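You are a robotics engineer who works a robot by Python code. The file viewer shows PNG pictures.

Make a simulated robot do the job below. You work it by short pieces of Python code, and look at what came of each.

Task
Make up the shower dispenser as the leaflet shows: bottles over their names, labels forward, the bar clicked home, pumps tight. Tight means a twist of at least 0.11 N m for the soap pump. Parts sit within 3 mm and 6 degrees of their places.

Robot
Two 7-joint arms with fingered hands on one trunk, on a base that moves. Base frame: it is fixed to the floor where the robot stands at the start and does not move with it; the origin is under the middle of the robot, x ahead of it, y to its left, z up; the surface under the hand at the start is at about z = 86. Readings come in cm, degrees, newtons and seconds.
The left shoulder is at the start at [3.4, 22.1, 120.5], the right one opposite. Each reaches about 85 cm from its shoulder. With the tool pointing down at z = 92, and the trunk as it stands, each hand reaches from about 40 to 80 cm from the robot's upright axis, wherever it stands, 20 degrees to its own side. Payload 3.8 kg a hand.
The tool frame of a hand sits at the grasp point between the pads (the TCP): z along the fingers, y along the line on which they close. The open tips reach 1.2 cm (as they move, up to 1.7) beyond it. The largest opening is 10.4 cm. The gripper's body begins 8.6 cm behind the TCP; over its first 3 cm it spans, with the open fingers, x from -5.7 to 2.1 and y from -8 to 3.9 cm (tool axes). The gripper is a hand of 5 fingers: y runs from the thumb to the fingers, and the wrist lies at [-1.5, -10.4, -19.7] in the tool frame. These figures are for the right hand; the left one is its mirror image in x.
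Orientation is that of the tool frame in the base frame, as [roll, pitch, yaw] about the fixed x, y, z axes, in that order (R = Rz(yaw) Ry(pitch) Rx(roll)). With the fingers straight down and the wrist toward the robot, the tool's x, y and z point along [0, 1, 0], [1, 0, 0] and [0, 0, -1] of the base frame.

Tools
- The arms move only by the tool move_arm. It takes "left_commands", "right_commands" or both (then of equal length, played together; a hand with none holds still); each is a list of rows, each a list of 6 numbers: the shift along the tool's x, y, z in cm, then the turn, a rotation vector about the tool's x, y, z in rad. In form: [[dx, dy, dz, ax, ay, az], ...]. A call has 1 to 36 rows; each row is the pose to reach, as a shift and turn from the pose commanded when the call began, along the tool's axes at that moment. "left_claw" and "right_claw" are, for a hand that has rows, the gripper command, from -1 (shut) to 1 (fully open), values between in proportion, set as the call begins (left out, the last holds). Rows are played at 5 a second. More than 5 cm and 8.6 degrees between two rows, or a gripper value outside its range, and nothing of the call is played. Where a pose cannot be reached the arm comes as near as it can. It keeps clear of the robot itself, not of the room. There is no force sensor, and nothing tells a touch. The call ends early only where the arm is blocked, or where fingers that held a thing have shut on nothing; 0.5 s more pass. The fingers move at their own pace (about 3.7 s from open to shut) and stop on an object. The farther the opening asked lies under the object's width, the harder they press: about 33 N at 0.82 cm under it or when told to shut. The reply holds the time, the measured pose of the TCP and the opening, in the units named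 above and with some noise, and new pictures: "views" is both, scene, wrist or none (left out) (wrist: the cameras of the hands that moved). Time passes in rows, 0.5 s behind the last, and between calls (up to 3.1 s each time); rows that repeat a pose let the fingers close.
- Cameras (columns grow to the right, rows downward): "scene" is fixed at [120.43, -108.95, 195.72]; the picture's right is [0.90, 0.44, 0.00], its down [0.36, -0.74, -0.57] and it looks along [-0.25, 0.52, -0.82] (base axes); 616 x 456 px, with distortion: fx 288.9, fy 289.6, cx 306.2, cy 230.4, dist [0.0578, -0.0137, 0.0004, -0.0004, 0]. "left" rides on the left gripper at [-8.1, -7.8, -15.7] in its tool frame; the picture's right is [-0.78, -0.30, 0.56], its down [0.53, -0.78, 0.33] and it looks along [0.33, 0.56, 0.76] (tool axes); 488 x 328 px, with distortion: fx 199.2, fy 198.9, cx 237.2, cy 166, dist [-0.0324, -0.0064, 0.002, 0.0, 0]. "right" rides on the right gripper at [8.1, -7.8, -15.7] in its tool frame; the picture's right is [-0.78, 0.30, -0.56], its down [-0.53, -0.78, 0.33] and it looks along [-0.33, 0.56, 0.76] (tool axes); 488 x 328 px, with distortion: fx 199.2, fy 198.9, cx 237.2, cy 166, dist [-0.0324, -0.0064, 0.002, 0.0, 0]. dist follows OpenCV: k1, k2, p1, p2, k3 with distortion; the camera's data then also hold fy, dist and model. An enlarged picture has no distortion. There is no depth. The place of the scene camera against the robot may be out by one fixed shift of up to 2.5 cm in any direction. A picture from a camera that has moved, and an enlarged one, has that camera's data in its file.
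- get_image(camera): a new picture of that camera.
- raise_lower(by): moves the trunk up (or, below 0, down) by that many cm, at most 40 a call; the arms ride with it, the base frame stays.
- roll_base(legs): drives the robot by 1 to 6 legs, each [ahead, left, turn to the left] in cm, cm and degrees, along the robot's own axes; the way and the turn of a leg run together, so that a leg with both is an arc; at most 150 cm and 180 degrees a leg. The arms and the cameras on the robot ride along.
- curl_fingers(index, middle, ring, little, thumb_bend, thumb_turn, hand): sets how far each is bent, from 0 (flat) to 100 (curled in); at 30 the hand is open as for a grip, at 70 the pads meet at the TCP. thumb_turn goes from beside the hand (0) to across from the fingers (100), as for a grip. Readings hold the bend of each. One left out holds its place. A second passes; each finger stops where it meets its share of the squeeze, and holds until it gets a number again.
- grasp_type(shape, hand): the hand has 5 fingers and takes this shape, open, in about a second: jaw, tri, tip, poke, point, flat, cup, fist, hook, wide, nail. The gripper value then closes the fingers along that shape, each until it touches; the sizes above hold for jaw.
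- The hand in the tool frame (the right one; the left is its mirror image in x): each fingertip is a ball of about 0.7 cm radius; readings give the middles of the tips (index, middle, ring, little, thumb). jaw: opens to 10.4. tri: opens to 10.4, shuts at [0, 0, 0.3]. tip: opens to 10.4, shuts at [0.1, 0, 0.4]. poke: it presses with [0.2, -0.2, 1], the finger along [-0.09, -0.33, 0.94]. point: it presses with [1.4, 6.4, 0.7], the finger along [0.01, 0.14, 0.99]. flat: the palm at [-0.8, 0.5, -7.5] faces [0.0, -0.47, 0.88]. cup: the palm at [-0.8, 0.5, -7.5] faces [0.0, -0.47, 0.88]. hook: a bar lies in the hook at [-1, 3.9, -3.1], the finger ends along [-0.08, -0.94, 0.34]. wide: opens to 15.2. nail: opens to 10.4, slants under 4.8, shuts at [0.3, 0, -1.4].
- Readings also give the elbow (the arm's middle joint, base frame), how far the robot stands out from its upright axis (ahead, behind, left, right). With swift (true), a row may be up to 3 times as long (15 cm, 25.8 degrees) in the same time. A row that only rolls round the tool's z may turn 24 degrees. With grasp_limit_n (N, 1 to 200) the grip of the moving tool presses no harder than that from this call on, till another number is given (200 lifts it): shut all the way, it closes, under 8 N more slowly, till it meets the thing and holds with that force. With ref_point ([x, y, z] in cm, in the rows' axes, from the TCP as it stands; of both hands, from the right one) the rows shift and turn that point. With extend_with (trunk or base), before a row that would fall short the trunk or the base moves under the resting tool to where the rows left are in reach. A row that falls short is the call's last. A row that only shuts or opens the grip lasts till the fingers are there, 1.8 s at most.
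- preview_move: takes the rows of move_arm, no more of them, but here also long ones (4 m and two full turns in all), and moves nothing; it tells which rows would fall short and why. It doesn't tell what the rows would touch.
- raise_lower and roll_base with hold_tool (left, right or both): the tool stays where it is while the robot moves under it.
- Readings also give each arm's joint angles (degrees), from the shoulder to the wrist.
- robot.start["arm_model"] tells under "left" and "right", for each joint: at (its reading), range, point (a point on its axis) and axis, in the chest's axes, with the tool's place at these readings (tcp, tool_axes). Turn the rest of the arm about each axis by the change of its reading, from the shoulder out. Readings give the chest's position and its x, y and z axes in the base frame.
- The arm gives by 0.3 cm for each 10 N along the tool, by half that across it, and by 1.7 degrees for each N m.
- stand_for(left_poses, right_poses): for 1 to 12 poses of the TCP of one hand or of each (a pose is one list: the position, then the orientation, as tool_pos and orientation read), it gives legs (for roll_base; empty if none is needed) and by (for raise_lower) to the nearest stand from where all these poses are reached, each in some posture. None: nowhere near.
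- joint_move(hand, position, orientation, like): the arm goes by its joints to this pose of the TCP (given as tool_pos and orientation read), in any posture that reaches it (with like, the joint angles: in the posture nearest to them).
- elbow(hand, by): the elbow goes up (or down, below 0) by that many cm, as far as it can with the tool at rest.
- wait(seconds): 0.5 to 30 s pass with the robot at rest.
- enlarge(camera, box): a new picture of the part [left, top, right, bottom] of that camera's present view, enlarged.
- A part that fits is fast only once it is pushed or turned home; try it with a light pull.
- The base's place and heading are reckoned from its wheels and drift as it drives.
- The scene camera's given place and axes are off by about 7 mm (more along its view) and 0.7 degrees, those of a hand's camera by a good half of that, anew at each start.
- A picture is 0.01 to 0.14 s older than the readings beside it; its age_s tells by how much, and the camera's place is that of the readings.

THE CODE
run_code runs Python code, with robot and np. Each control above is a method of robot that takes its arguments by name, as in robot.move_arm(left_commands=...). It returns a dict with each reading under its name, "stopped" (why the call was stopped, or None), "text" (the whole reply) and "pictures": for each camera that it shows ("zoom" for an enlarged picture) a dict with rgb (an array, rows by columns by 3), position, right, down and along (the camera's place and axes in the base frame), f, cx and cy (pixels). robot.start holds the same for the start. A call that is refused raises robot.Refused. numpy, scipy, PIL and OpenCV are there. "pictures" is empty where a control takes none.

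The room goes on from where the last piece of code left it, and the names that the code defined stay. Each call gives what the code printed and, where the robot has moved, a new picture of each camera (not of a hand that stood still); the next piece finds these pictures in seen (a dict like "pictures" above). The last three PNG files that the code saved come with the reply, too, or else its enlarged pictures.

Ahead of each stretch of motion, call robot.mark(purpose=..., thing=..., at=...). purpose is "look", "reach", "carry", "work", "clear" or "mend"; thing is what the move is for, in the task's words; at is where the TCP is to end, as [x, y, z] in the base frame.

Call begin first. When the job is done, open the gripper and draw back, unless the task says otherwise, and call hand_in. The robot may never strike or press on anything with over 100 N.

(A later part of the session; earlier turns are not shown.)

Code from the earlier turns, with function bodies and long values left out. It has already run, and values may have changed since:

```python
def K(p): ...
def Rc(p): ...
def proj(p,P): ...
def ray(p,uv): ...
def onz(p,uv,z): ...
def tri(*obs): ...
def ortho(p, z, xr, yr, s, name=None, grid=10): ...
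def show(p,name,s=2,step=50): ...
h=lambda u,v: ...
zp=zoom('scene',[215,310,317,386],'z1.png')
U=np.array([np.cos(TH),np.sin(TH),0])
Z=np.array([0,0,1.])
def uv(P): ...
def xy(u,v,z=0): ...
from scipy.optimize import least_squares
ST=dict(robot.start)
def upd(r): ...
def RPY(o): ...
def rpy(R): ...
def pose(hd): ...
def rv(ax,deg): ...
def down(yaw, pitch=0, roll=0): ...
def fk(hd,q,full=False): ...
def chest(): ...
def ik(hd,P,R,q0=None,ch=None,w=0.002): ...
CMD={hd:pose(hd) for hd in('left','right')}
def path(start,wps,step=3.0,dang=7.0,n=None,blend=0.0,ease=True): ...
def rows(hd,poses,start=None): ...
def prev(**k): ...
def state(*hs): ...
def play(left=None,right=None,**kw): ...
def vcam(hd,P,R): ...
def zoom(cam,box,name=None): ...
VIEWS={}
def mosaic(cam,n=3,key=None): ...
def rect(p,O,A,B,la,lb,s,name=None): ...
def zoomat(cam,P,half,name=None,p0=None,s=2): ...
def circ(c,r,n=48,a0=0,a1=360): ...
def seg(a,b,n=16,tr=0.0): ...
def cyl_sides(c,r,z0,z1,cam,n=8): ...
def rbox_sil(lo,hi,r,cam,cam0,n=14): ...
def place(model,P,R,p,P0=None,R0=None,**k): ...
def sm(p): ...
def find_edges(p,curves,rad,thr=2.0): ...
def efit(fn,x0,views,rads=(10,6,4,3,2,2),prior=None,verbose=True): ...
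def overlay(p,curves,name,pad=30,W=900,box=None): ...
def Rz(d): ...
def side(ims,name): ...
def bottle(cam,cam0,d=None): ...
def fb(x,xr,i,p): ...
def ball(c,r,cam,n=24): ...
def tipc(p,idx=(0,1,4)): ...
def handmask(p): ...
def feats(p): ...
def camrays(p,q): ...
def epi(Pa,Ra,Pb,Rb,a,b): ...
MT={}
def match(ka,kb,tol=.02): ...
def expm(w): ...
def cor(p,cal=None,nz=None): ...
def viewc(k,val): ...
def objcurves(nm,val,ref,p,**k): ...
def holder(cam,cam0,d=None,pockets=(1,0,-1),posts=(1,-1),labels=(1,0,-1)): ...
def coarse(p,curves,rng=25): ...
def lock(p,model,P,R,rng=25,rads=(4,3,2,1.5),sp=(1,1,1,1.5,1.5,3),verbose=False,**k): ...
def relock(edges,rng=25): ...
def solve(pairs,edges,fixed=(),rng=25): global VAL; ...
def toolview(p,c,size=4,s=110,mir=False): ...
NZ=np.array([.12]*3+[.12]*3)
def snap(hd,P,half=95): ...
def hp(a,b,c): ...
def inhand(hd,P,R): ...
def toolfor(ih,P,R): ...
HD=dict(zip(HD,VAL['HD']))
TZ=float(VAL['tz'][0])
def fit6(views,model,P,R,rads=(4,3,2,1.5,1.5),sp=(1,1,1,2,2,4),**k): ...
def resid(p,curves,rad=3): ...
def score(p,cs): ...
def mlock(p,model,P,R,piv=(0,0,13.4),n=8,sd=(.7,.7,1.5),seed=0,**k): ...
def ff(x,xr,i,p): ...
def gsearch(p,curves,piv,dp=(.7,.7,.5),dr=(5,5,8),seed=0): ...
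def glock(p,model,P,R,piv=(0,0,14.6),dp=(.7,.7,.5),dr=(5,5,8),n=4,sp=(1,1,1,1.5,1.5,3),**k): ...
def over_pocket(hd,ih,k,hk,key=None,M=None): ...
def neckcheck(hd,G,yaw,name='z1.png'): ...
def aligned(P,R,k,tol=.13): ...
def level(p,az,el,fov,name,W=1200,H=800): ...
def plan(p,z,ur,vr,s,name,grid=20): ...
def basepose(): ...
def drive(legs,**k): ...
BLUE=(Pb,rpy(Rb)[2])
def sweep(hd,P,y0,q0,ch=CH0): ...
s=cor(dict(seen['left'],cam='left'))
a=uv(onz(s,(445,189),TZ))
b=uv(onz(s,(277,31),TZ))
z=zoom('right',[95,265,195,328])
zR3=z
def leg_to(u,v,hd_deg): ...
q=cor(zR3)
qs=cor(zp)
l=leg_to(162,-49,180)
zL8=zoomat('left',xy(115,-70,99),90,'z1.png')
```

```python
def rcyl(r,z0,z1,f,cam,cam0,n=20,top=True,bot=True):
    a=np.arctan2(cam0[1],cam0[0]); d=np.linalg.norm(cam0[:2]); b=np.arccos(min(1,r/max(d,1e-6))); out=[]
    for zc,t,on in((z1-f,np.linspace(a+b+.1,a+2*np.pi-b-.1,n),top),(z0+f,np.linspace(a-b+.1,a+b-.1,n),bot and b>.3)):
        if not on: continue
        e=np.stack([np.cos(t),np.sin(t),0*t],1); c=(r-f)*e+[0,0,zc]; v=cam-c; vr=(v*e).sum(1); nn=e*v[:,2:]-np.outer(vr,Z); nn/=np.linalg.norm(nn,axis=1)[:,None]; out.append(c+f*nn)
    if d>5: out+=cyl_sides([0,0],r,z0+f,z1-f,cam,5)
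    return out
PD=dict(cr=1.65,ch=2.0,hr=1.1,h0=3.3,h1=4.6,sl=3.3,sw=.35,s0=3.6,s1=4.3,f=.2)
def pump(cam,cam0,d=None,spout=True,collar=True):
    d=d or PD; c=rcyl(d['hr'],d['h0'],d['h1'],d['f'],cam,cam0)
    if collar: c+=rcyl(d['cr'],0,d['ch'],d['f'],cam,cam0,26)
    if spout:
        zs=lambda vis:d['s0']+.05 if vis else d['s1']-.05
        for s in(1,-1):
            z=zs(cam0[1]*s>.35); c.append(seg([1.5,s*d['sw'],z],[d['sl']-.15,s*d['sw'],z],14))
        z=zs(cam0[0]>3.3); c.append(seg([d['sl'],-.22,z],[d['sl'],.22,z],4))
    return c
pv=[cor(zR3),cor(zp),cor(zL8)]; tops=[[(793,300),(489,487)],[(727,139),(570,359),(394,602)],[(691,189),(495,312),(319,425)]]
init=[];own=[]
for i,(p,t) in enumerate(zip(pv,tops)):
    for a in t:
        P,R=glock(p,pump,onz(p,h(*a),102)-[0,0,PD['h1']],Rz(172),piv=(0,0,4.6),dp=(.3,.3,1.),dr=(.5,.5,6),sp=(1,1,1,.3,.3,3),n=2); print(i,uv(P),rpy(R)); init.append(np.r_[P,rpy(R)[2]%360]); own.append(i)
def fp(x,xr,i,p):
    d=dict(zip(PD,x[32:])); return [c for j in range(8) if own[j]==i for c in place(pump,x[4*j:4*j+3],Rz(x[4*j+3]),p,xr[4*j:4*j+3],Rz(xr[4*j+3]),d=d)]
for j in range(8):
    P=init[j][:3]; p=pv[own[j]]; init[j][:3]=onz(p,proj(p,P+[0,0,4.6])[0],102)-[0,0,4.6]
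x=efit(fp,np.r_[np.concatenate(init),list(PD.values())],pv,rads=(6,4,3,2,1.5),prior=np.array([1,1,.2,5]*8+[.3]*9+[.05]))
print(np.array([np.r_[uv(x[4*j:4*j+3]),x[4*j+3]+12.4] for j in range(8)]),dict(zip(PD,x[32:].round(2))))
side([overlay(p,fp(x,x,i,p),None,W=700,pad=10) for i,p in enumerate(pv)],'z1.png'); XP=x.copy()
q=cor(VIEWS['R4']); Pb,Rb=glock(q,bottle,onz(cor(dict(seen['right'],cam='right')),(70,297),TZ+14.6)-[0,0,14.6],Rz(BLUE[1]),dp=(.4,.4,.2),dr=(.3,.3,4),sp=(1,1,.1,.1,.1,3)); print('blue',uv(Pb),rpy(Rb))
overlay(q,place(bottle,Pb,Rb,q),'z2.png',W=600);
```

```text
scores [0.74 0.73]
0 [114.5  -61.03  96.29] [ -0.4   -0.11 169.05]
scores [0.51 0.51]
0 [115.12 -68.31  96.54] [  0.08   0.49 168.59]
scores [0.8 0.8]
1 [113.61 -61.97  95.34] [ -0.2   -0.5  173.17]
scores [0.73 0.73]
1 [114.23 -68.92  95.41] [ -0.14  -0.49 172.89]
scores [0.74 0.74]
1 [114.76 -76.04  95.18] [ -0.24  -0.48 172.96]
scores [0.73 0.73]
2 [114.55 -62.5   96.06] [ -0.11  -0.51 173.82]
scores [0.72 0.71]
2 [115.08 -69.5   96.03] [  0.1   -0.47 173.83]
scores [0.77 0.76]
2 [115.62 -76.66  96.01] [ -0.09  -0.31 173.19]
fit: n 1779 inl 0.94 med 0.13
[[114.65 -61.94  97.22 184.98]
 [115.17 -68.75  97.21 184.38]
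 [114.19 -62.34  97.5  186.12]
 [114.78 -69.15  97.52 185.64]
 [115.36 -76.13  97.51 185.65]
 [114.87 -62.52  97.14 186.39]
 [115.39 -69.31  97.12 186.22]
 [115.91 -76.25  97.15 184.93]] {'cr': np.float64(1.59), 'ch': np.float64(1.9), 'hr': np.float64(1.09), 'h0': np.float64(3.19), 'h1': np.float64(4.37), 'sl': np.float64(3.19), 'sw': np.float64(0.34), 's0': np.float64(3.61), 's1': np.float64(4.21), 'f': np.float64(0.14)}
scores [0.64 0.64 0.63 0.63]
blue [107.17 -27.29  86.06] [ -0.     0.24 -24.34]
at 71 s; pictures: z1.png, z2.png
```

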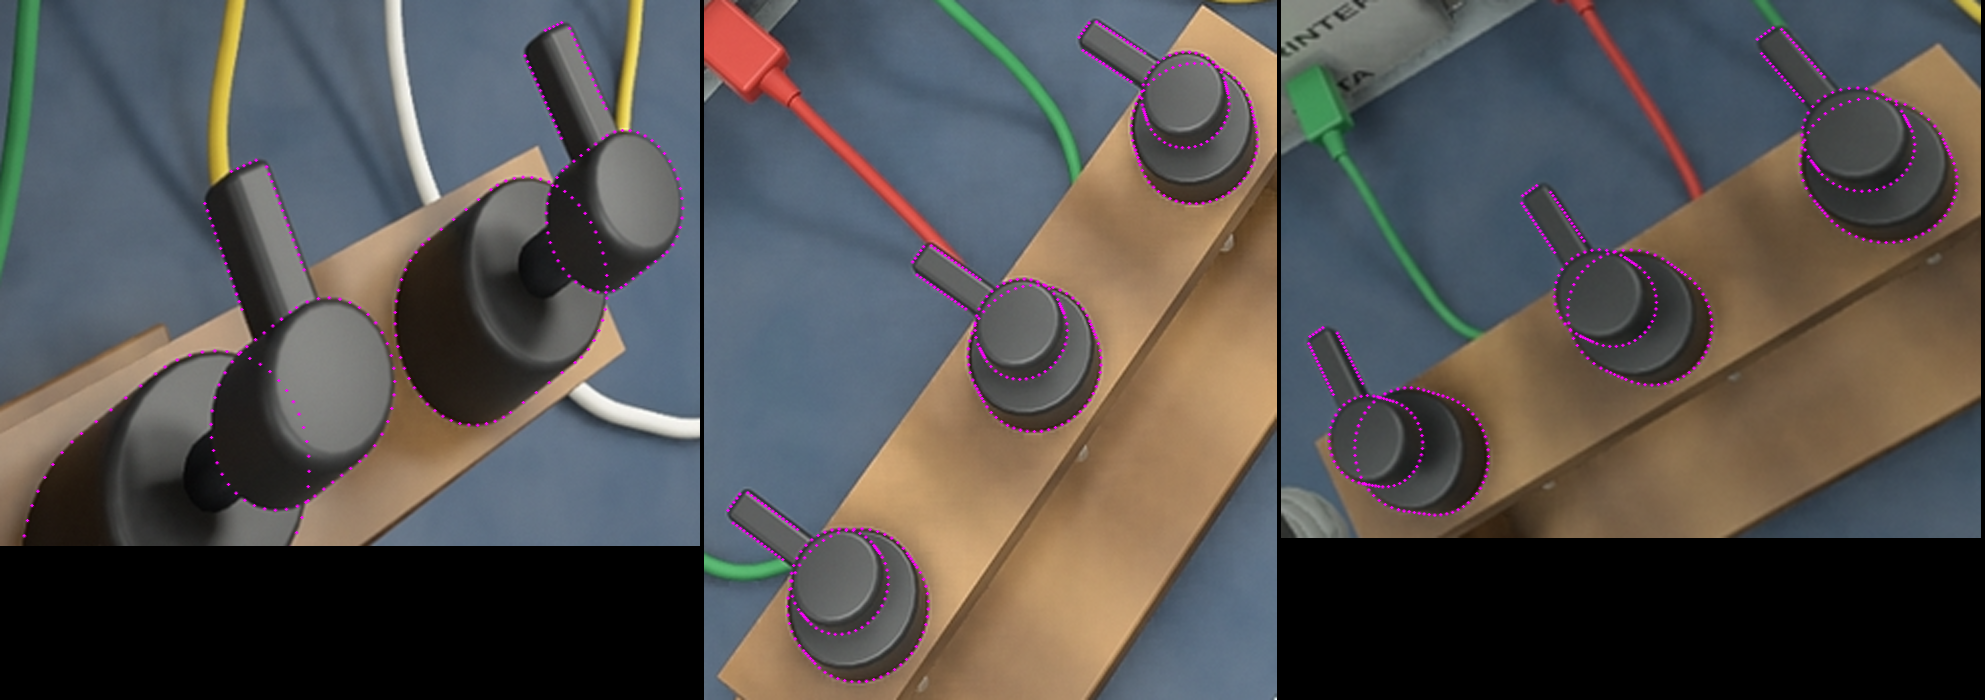

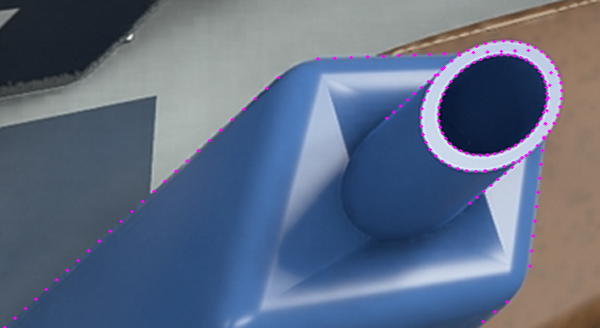

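```python
PD=dict(zip(PD,XP[32:])); BL=np.r_[Pb[:2],TZ+.1]; BLY=-24.8
PU=XP[28:31].copy(); PUY=XP[31]
Rr=down(70-12.4); Rl=down(250-12.4)
Pr=BL+[0,0,13.85]; Pl=PU+[0,0,1.35]
pr=path(CMD['right'],[(Pr+[0,0,7],Rr)],dang=7); pl=path(CMD['left'],[(Pl+[0,0,7],Rl)],n=len(pr)); print(len(pr))
prev(left=pl,right=pr)
def simarm(hd,poses,q=None):
    q=np.array(ST[hd+'_joint angles'] if q is None else q); cp,cR=chest()
    for P,R in poses: q,e=ik(hd,P,R,q,w=.005)
    print(hd,q.round(),round(e,2),[uv(cp+cR@p).round(1).tolist() for p in fk(hd,q,True)[2][[3,5,6]]],'cam',uv(vcam(hd,*poses[-1])['position'])); return q
simarm('right',pr+[(Pr,Rr)]); simarm('left',pl+[(Pl,Rl)]);
```

```text
16
every row is in reach
left fingertips at the last pose, as now bent (base frame): [[94.4, -102.4, 105.2], [95.9, -103.3, 105.2], [99.7, -100.5, 111.1], [100.8, -100.9, 111.8], [99.2, -96.5, 105.3]]
right fingertips at the last pose, as now bent (base frame): [[101.5, -44.8, 106.4], [103.0, -45.6, 106.3], [104.4, -46.5, 106.7], [105.6, -47.5, 108.6], [95.8, -55.0, 106.5]]
right [ 110.   24. -117.   71.   93. -108.  150.] 0.0 [[131.0, -18.6, 126.6], [105.0, -37.6, 119.5], [106.1, -34.5, 115.1]] cam [ 96.92 -31.83 115.41]
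left [  99.   54.  -98.  116.   61. -109.  128.] 0.0 [[139.0, -94.3, 121.4], [120.9, -67.0, 118.2], [119.8, -70.1, 113.8]] cam [110.94 -65.94 114.26]
at 71 s; pictures: scene
```

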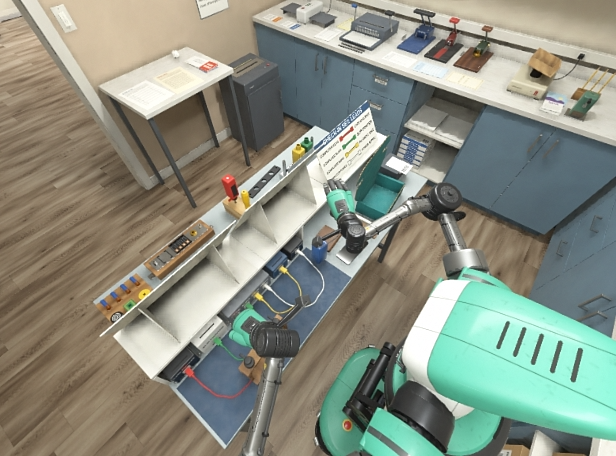

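```python
robot.mark(purpose='reach',thing='body wash bottle',at=Pr.tolist())
upd(robot.grasp_type(shape='tri',hand='right'))
r=play(left=pl,right=pr,left_claw=0.15,right_claw=0.05)
R5=mosaic('right',4,'R5'); L9=mosaic('left',4,'L9')
p,Pb,Rb=neckcheck('right',BL,BLY)
def pumpcheck(hd,P,R,name='z2.png',half=60,dp=(.6,.6,.6),dr=(1,1,5),sp=(1,1,1,.3,.3,3),**k):
    p=zoomat(hd,P+R@[0,0,2],half); q=cor(p); P,R=glock(q,pump,P,R,piv=(0,0,1),dp=dp,dr=dr,sp=sp,**k); T,RT=CMD[hd]
    print('pump',uv(P),rpy(R),'collar mid in tool',RT.T@(P+R@[0,0,.95]-T)); overlay(q,place(pump,P,R,q,**k),name,W=700,pad=80); return p,P,R
zL9,Pp,Rp=pumpcheck('left',PU,Rz(PUY))
a,b=cor(zL8),cor(zL9); X=tri((a,proj(a,PU+[0,0,2])[0]),(b,proj(b,Pp+[0,0,2])[0])); print(uv(X[0]-[0,0,2]),X[1])
```

```text
left pos [ 97.21 -99.75 105.43] uv [116.36 -76.55 105.43] err [ 0.37 -0.38 -0.07] [0.11 0.17 0.  ] gap 6.11 q [115.9, 54.0, -104.6, 116.8, 72.6, -110.1, 126.0] elbow [116.63, -122.2, 126.59]
right pos [ 98.79 -50.01 106.46] uv [107.22 -27.63 106.46] err [-0.02 -0.34 -0.33] [-0.08  0.05 -0.  ] gap 5.37 q [120.0, 22.7, -120.8, 70.3, 99.8, -111.7, 147.1] elbow [124.66, -46.91, 130.62]
t 75.5 base [146.98, -83.5, 168.0] chest [147.65, -83.86, 120.53] out [62.3, 36.5, 51.0, 39.0]
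scores [0.78 0.78 0.78 0.78]
base [ 99.08 -49.48  85.83] [ -0.13   0.2  -25.59] neck in tool [-0.17  0.34  7.55]
scores [0.7 0.7 0.7 0.7]
pump [116.17 -76.44  96.91] [ -0.41  -0.1  172.03] collar mid in tool [0.3  0.1  7.63]
[116.03 -76.12  97.59] [0.03, 0.03]
at 76 s; pictures: scene, right, left, z1.png, z2.png
```

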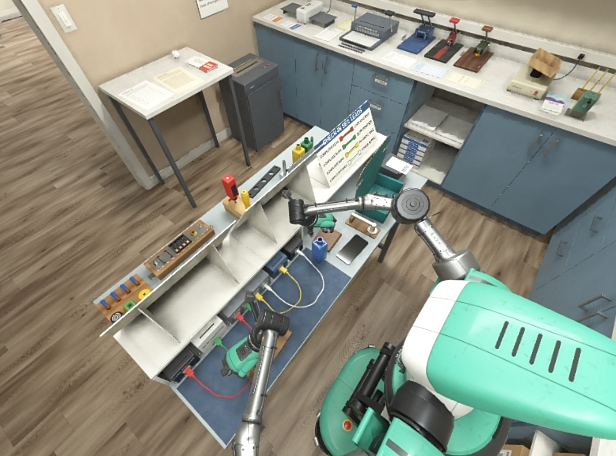

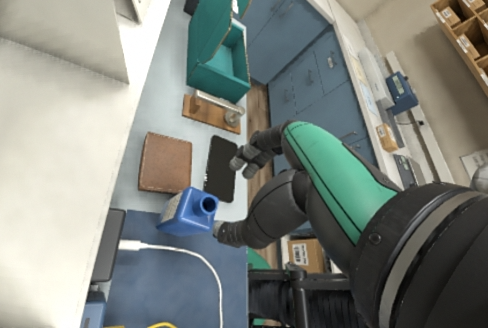

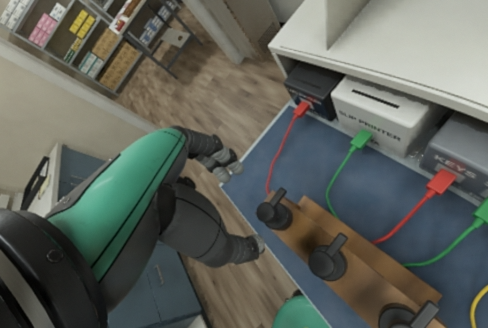

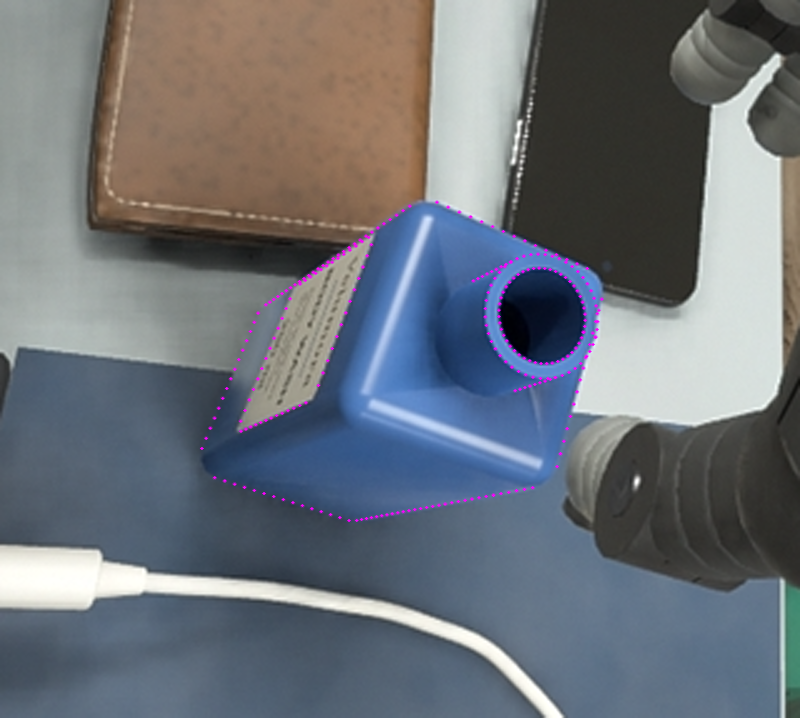

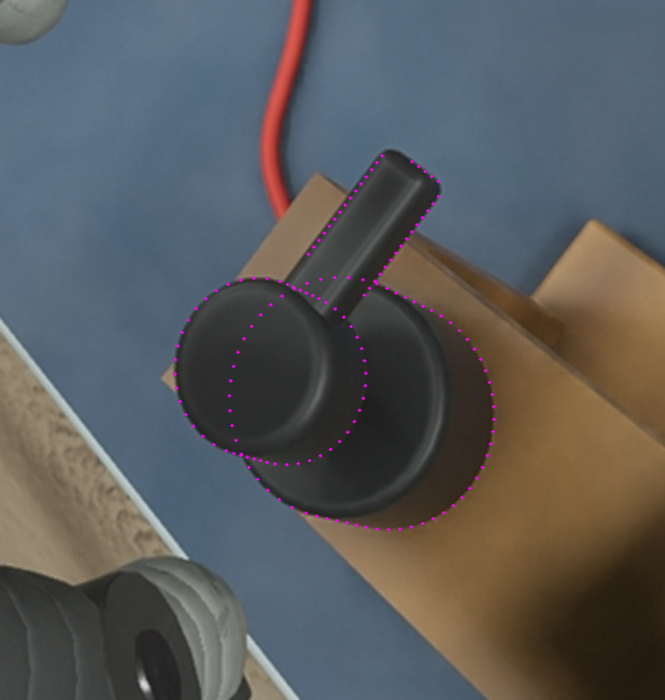

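```python
CMD['left']=(CMD['left'][0]+[.35,-.38,0],CMD['left'][1]); CMD['right']=(CMD['right'][0]+[0,-.35,-.1],CMD['right'][1])
prs=[('L8','L9'),('S1','L8'),('S1','L9'),('S1','R5'),('S1','R4'),('L8','R5'),('R4','R5'),('S1','R3'),('S1','L7'),('R3','L8'),('R3','L9'),('L7','L9')]
for a,b in prs: match(a,b,.03)
prs=[p for p in prs if p in MT and len(MT[p][0])>25]
def local_ba(prs,groups,extra=None,ex0=()):
    vs=[k for g in groups for k in g]; n=len(groups)
    def views(x):
        W={k:cor(VIEWS[k]) for pr in prs for k in pr if k not in vs}
        for gi,g in enumerate(groups):
            dx,dy,da=x[3*gi:3*gi+3]; C=VIEWS[g[0]]['tool'][0]
            for k in g:
                nz=x[3*n+6*vs.index(k):][:6].copy(); T=VIEWS[k]['tool'][0]; nz[:3]+=C+Rz(da)@(T-C)-T+[dx,dy,0]; nz[5]+=da; W[k]=cor(VIEWS[k],nz=nz)
        return W
    sg=np.r_[[2,2,2]*n,np.tile(NZ,len(vs))]; x=np.zeros(len(sg))
    for c in(20,4,1,.5):
        def f(x):
            W=views(x); r=np.concatenate([800*epi(W[a]['position'],Rc(W[a]),W[b]['position'],Rc(W[b]),*MT[a,b]) for a,b in prs]); r=np.sign(r)*c*np.sqrt(np.log1p((r/c)**2)); return np.r_[r/.5,x/sg]
        s=least_squares(f,x,x_scale=sg); x=s.x
    print('med',np.median(abs(s.fun)),'drift',x[:3*n]); 
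    for i,k in enumerate(vs): print(k,x[3*n+6*i:][:6])
    return views(x),x
W,xx=local_ba(prs,[['L8','L9','R4','R5'],['R3','L7']])
a,b=cor(L9),cor(VIEWS['L8']); c=W['S1']; d=cor(VIEWS['R3'])
X=tri((W['L8'],proj(b,PU+[0,0,2])[0]),(W['L9'],proj(a,Pp+[0,0,2])[0]),(c,proj(c,XP[16:19]+[0,0,2])[0])); print(uv(X[0]-[0,0,2]),X[1])
for j in(0,1):
    X=tri((W['L8'],proj(b,XP[20+4*j:][:3]+[0,0,2])[0]),(W['R3'],proj(d,XP[4*j:][:3]+[0,0,2])[0]),(c,proj(c,XP[8+4*j:][:3]+[0,0,2])[0])); print(uv(X[0]-[0,0,2]),X[1])
```

```text
L8 L9 567 493 467
S1 L8 307 71 52
S1 L9 144 25 18
S1 R5 176 41 29
S1 R4 261 49 25
L8 R5 few
R4 R5 few
S1 R3 271 38 16
S1 L7 730 375 211
R3 L8 185 73 23
R3 L9 few
L7 L9 143 54 49
med 0.13920376489996983 drift [-0.69  0.46  0.45 -0.09  0.01  0.17]
L8 [ 0.02  0.05  0.03 -0.09 -0.08 -0.03]
L9 [ 0.01  0.12 -0.05 -0.08  0.07 -0.04]
R4 [ 0.  0. -0. -0. -0. -0.]
R5 [-0.03 -0.17 -0.11 -0.03 -0.01  0.06]
R3 [ 0. -0. -0.  0.  0.  0.]
L7 [-0.    0.    0.07 -0.01 -0.03  0.  ]
[115.27 -76.01  97.1 ] [0.08, 0.11, 0.1]
[114.34 -62.29  97.61] [0.15, 0.24, 0.13]
[114.89 -69.03  97.56] [0.17, 0.22, 0.16]
at 76 s; pictures: none, as the robot has not moved
```

```python
PU=np.r_[Pp[:2]+[0,.1],97.0]; Pl=PU+[0,0,1.35]
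BL=np.r_[Pb[:2]+[-.08,-.15],TZ]; BLY=-25.5; Pr=BL+[0,0,13.9]
r=play(left=path(CMD['left'],[(Pl,Rl)],n=6),right=path(CMD['right'],[(Pr,Rr)],n=6))
p,Pb,Rb=neckcheck('right',BL,BLY); zz,Pp,Rp=pumpcheck('left',PU,Rz(172.3))
```

```text
left pos [ 97.   -99.56  98.32] uv [116.12 -76.41  98.32] err [-0.04 -0.06 -0.03] [ 0.19  0.12 -0.  ] gap 6.11 q [110.2, 52.4, -111.3, 116.6, 66.7, -102.7, 131.4] elbow [115.55, -121.61, 124.95]
right pos [ 99.   -49.67  99.69] uv [107.36 -27.25  99.69] err [-0.   -0.04 -0.05] [-0.08  0.05 -0.  ] gap 5.37 q [113.0, 23.4, -121.8, 71.8, 96.6, -105.7, 150.6] elbow [123.83, -46.75, 127.78]
t 77.3 base [146.98, -83.5, 168.0] chest [147.67, -83.79, 120.91] out [62.2, 36.5, 50.8, 39.4]
scores [0.78 0.78 0.78 0.78]
base [ 99.3  -49.27  85.9 ] [  0.05  -0.08 -25.65] neck in tool [-0.05  0.45  0.44]
scores [0.62 0.62 0.62 0.62]
pump [116.22 -76.51  97.03] [ -0.21   0.04 172.46] collar mid in tool [0.13 0.13 0.37]
at 77 s; pictures: scene, right, left, z1.png, z2.png
```

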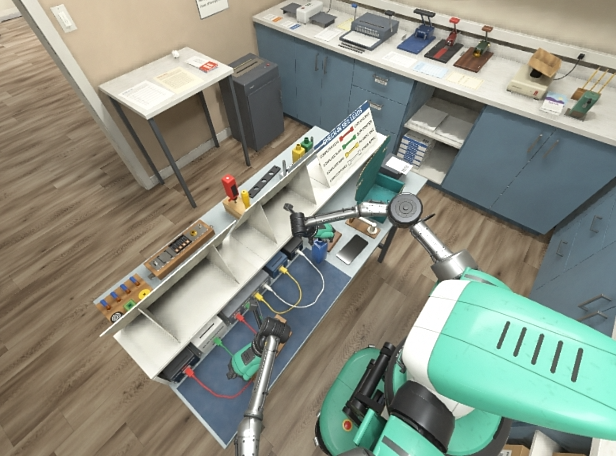

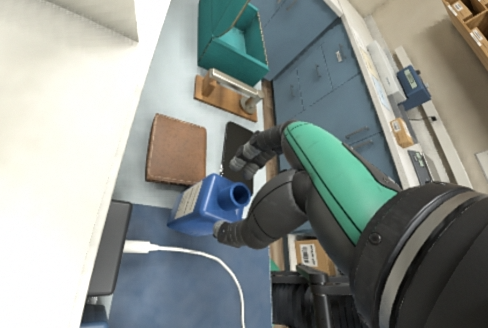

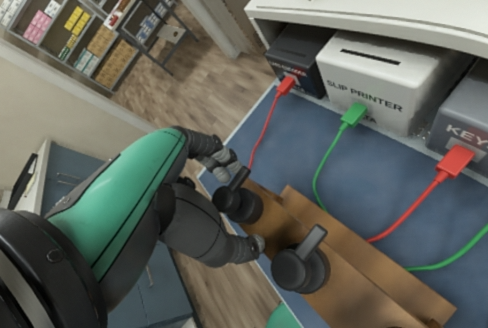

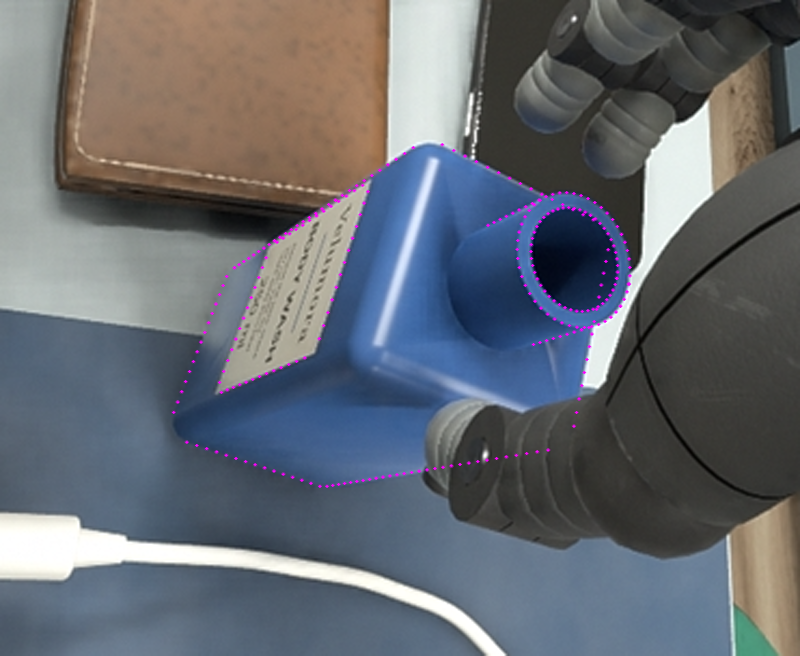

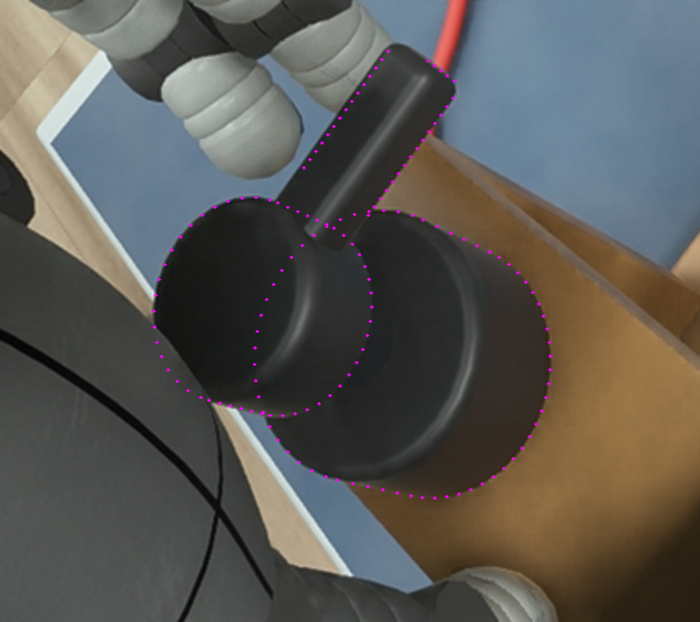

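```python
tr=(Pr+Rr@[0,.2,0],Rr)
r=play(left=[CMD['left']]*2,right=[tr]*2,left_claw=-1,right_claw=-1,grasp_limit_n=15); print(r['left_fingertips'],r['right_fingertips'])
p,Pb,Rb=neckcheck('right',BL,BLY); zz,Pp,Rp=pumpcheck('left',PU,Rz(172.3),dr=(6,6,10),sp=(1,1,1,3,3,3))
```

```text
left pos [ 97.02 -99.53  98.35] uv [116.13 -76.37  98.35] err [-0.02 -0.03  0.  ] [ 0.19  0.12 -0.  ] gap 4.59 q [110.2, 52.5, -111.2, 116.6, 66.8, -102.7, 131.3] elbow [115.55, -121.61, 124.95]
right pos [ 99.18 -49.58  99.71] uv [107.51 -27.13  99.71] err [ 0.07 -0.12 -0.03] [-0.08  0.05 -0.  ] gap 3.7 q [113.2, 23.8, -121.9, 72.2, 96.5, -105.7, 150.6] elbow [123.68, -46.45, 127.97]
t 78.1 base [146.98, -83.5, 168.0] chest [147.67, -83.78, 120.91] out [62.1, 36.5, 50.8, 39.6]
[[-0.79, 2.84, 0.42], [0.74, 2.82, 0.42], [2.51, -0.65, -5.51], [3.68, -0.94, -6.2], [0.0, -3.31, 0.28]] [[0.93, 2.53, 0.39], [-0.9, 2.4, 0.34], [-2.52, -0.72, -5.5], [-3.5, -0.79, -6.01], [-0.04, -2.69, 0.3]]
scores [0.78 0.78 0.77 0.77]
base [ 99.24 -49.39  85.89] [  0.05  -0.04 -25.75] neck in tool [-0.06  0.12  0.45]
scores [0.61 0.61 0.61 0.6 ]
pump [116.12 -76.43  97.05] [  0.01  -0.31 169.99] collar mid in tool [0.01 0.09 0.35]
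at 79 s; pictures: scene, right, left, z1.png, z2.png
```

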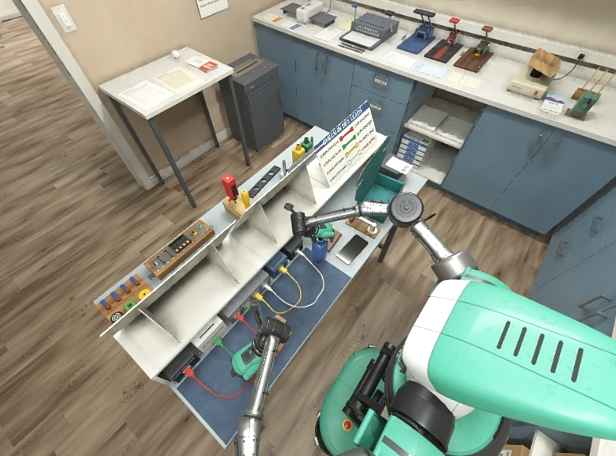

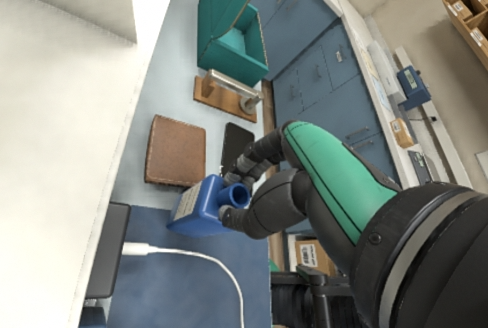

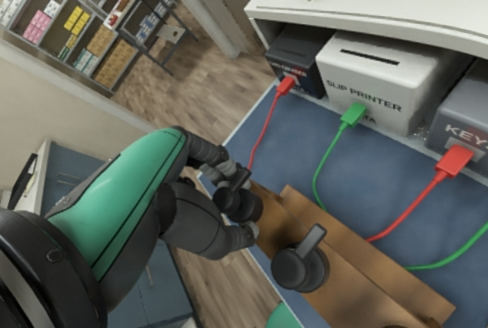

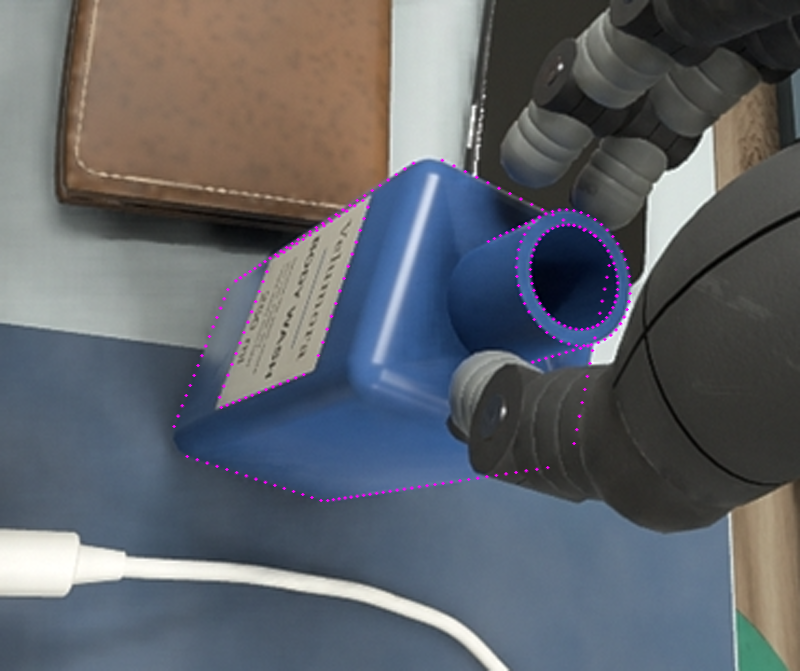

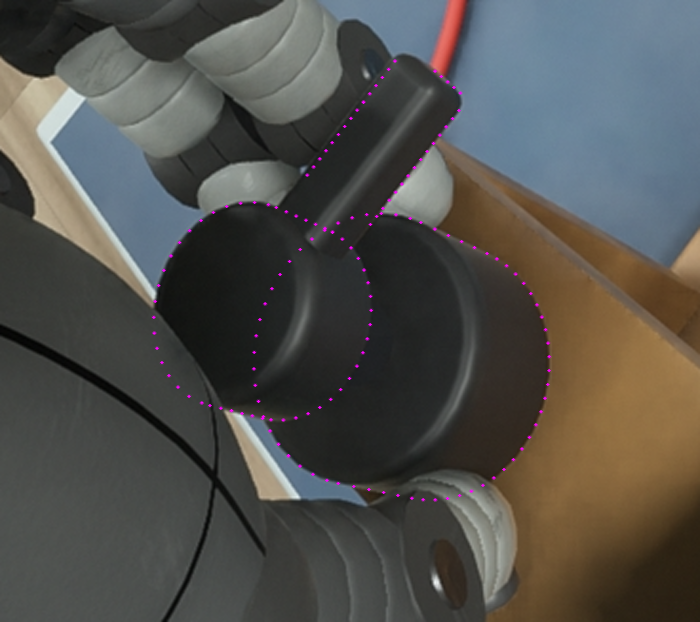

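```python
r=play(left=[CMD['left']],right=[CMD['right']],left_claw=-1,right_claw=-1); print(r['left_fingertips'],r['right_fingertips'])
p,Pb,Rb=neckcheck('right',BL,BLY); zz,Pp,Rp=pumpcheck('left',PU,Rz(172.3),dr=(6,6,10),sp=(1,1,1,3,3,3))
```

```text
left pos [ 96.97 -99.58  98.55] uv [116.09 -76.43  98.55] err [-0.07 -0.08  0.2 ] [0.11 0.17 0.  ] gap 1.82 q [110.3, 52.4, -111.2, 116.6, 66.8, -102.9, 131.4] elbow [115.57, -121.9, 124.61]
right pos [ 99.18 -49.59  99.69] uv [107.52 -27.14  99.69] err [ 0.07 -0.13 -0.05] [-0.08  0.05 -0.  ] gap 1.44 q [113.1, 23.8, -121.9, 72.2, 96.5, -105.7, 150.6] elbow [124.29, -46.59, 127.78]
t 79.4 base [146.98, -83.5, 168.0] chest [147.68, -83.78, 120.91] out [62.1, 36.5, 50.8, 39.6]
[[-0.94, 1.54, 0.54], [0.85, 1.4, 0.43], [2.57, -0.72, -5.76], [3.56, -0.76, -6.46], [0.1, -2.3, 0.27]] [[0.88, 0.96, 0.43], [-0.93, 1.33, 0.42], [-2.4, -0.78, -5.93], [-3.58, -0.71, -6.45], [0.01, -1.77, 0.27]]
scores [0.74 0.74 0.74 0.74]
base [ 99.23 -49.42  85.93] [ -0.68   0.43 -24.06] neck in tool [-0.15  0.27  0.41]
scores [0.57 0.57 0.57 0.57]
pump [116.22 -76.56  97.06] [ -0.34   0.94 164.99] collar mid in tool [0.13 0.19 0.34]
at 79 s; pictures: scene, left, z1.png, z2.png
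```

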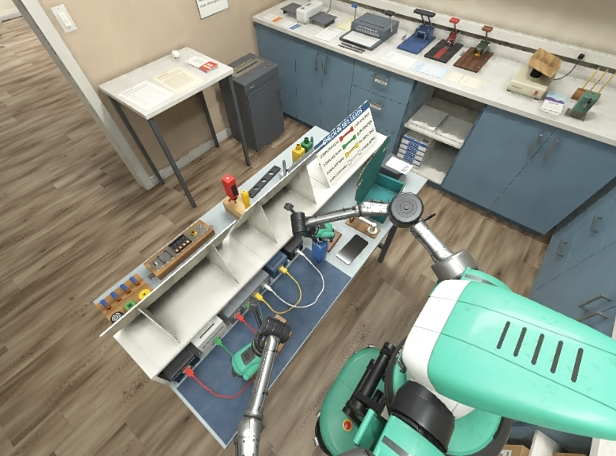

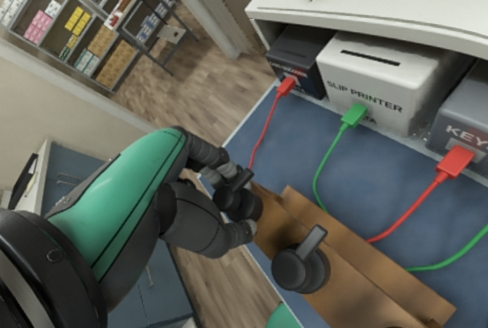

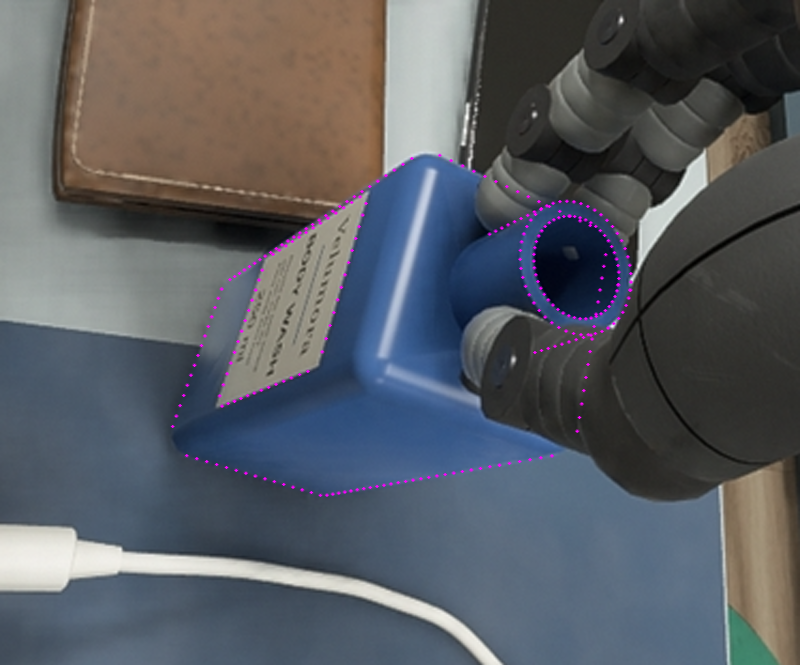

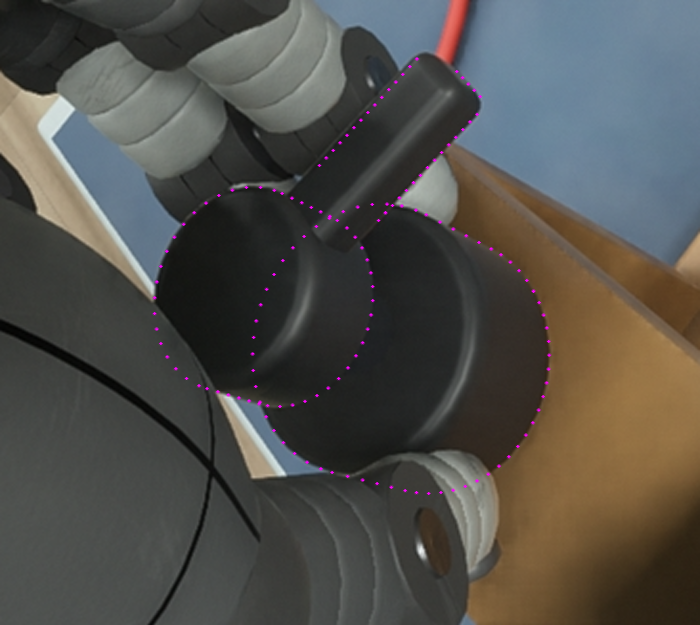

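```python
robot.mark(purpose='carry',thing='body wash bottle',at=hp(0,-HD['pitch'],15.1).tolist())
IHP=inhand('left',Pp,Rp); IHB=inhand('right',Pb,Rb)
up=lambda hd,d:(CMD[hd][0]+[0,0,d],CMD[hd][1])
def held(hd,ih): T,RT=CMD[hd]; return T+RT@ih[0],RT@ih[1]
r=play(left=path(CMD['left'],[up('left',4)],n=5),right=path(CMD['right'],[up('right',4)],n=5))
zz,Pp,Rp=pumpcheck('left',*held('left',IHP),dr=(6,6,10),sp=(1,1,1,3,3,3)); P,R=held('right',IHB); p,Pb,Rb=neckcheck('right',P,rpy(R)[2])
```

```text
left pos [ 96.99 -99.4  102.25] uv [116.07 -76.25 102.25] err [-0.05  0.1  -0.1 ] [ 0.11  0.17 -0.1 ] gap 1.75 q [115.2, 52.8, -109.8, 116.9, 70.9, -105.7, 129.0] elbow [116.24, -121.8, 126.24]
right pos [ 99.31 -49.48 103.86] uv [107.62 -27.   103.86] err [ 0.2  -0.02  0.12] [-0.17  0.11  0.1 ] gap 1.38 q [117.8, 24.0, -121.8, 72.6, 98.7, -108.8, 148.9] elbow [124.7, -46.57, 129.85]
t 80.8 base [146.98, -83.5, 168.0] chest [147.76, -83.67, 120.81] out [61.9, 36.5, 50.8, 39.7]
scores [0.63 0.63 0.63 0.63]
pump [116.37 -76.44 100.97] [ -0.43   0.45 163.78] collar mid in tool [0.24 0.02 0.43]
scores [0.76 0.76 0.76 0.76]
base [ 99.22 -49.29  90.06] [ -0.25   0.93 -23.7 ] neck in tool [-0.21  0.29  0.28]
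at 81 s; pictures: scene, right, left, z2.png, z1.png
```

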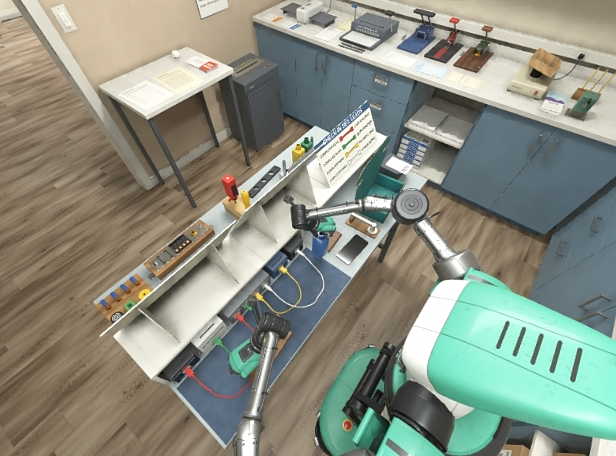

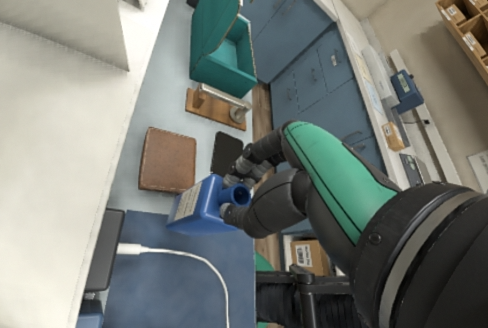

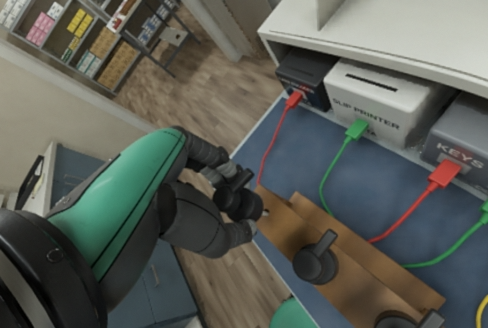

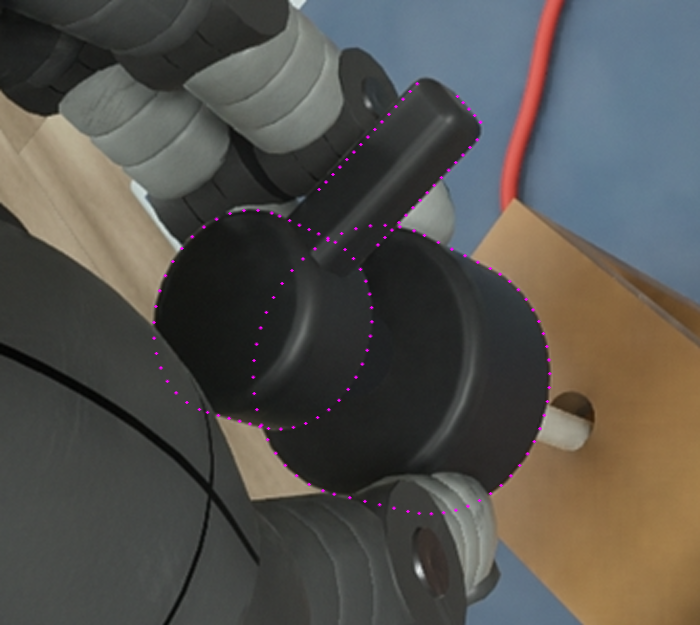

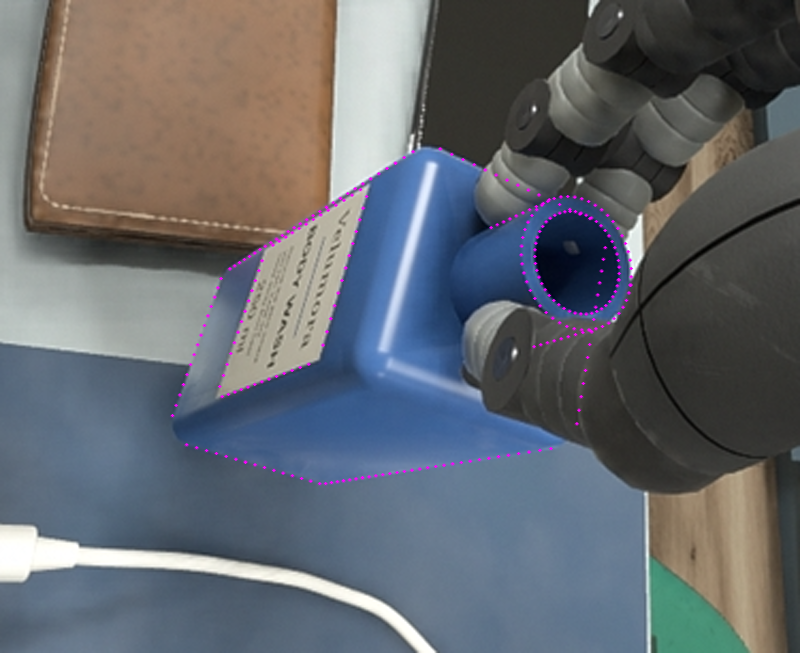

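```python
B0,RB=basepose()
def rel(x,y,z,yaw,**k): B0,RB=basepose(); return B0+RB@np.array([x,y,z],float),RB@down(yaw,**k)
l1=(CMD['left'][0]-.1*U+[0,0,2],Rl); l2=(l1[0]+[0,0,12],Rl)
pr=path(CMD['right'],[rel(47,-22,119,-40),rel(46,-18,123,60)],step=2.5,dang=6.5); pl=path(CMD['left'],[l1,l2,rel(43,30,121,0)],step=1.3,n=len(pr),blend=2); print(len(pr))
prev(left=pl,right=pr); simarm('right',pr); simarm('left',pl);
print(np.array([uv(p[0]) for p in pl[:20:2]]), np.array([uv(vcam('right',*p)['position']) for p in pr[::4]]))
```

```text
33
every row is in reach
left fingertips at the last pose, as now bent (base frame): [[97.4, -102.7, 120.6], [97.2, -104.4, 120.7], [98.7, -106.4, 127.6], [98.5, -107.6, 128.1], [100.9, -104.4, 120.8]]
right fingertips at the last pose, as now bent (base frame): [[105.9, -57.7, 122.6], [104.3, -56.7, 122.6], [104.4, -54.3, 129.5], [103.5, -53.5, 130.1], [107.0, -55.1, 122.7]]
right [130.  60. -97.  98. 123. -75. -18.] 0.0 [[143.6, -4.3, 130.2], [119.2, -22.5, 142.7], [117.6, -25.4, 138.3]] cam [126.22 -29.55 138.63]
left [136.  79. -97. 118.  89. -87.  40.] 0.0 [[152.0, -100.2, 125.9], [129.1, -81.7, 140.7], [125.8, -81.7, 136.3]] cam [126.62 -72.03 136.77]
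[[116.14 -76.34 102.43]
 [116.11 -76.34 103.04]
 [116.07 -76.34 104.27]
 [116.04 -76.34 106.11]
 [116.04 -76.34 108.15]
 [116.04 -76.34 110.19]
 [116.04 -76.34 112.23]
 [116.04 -76.34 114.27]
 [116.14 -76.49 116.01]
 [116.45 -76.95 117.07]] [[ 97.26 -31.66 119.47]
 [ 99.56 -33.85 122.01]
 [105.53 -37.47 127.34]
 [112.87 -39.36 132.93]
 [118.76 -39.41 135.35]
 [123.12 -37.55 136.38]
 [125.81 -34.2  137.41]
 [126.41 -30.74 138.31]
 [126.22 -29.55 138.63]]
at 81 s; pictures: scene
```

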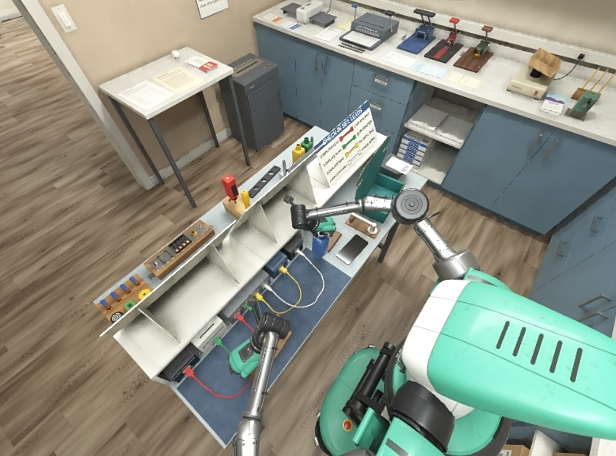

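```python
r=play(left=pl,right=pr); print(r['left_fingertips'],r['right_fingertips'])
zz,Pp,Rp=pumpcheck('left',*held('left',IHP),dr=(6,6,10),sp=(1,1,1,3,3,3),half=85); show(zz,'z2.png'); P,R=held('right',IHB); p,Pb,Rb=neckcheck('right',P,rpy(R)[2])
```

```text
left pos [  98.67 -103.92  121.11] uv [118.68 -80.31 121.11] err [-0.01 -0.02  0.11] [-0.25  0.26  0.1 ] gap 1.75 q [144.6, 78.0, -106.4, 118.6, 90.2, -85.4, 40.1] elbow [127.42, -130.7, 126.93]
right pos [105.84 -56.32 122.93] uv [115.46 -32.28 122.93] err [ 0.11  0.01 -0.07] [-0.07  0.07  0.2 ] gap 1.27 q [129.9, 60.1, -96.7, 98.5, 123.2, -75.4, -18.2] elbow [139.17, -35.07, 130.03]
t 87.8 base [146.98, -83.5, 168.0] chest [147.72, -83.79, 120.93] out [52.6, 36.5, 57.0, 52.9]
[[-1.03, 1.43, 0.45], [0.85, 1.4, 0.43], [2.53, -0.42, -6.62], [3.67, -0.52, -6.95], [0.1, -2.3, 0.27]] [[0.82, 1.0, 0.42], [-0.93, 1.33, 0.42], [-2.58, -0.43, -6.47], [-3.66, -0.52, -7.18], [0.01, -1.77, 0.27]]
scores [0.56 0.56 0.56 0.56]
pump [118.72 -80.36 119.73] [-0.59  1.82 94.18] collar mid in tool [ 0.04 -0.01  0.32]
scores [0.76 0.76 0.76 0.76]
base [105.95 -56.43 109.17] [ -0.56   1.   146.2 ] neck in tool [0.02 0.09 0.43]
at 88 s; pictures: scene, right, left, z2.png, z1.png
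```

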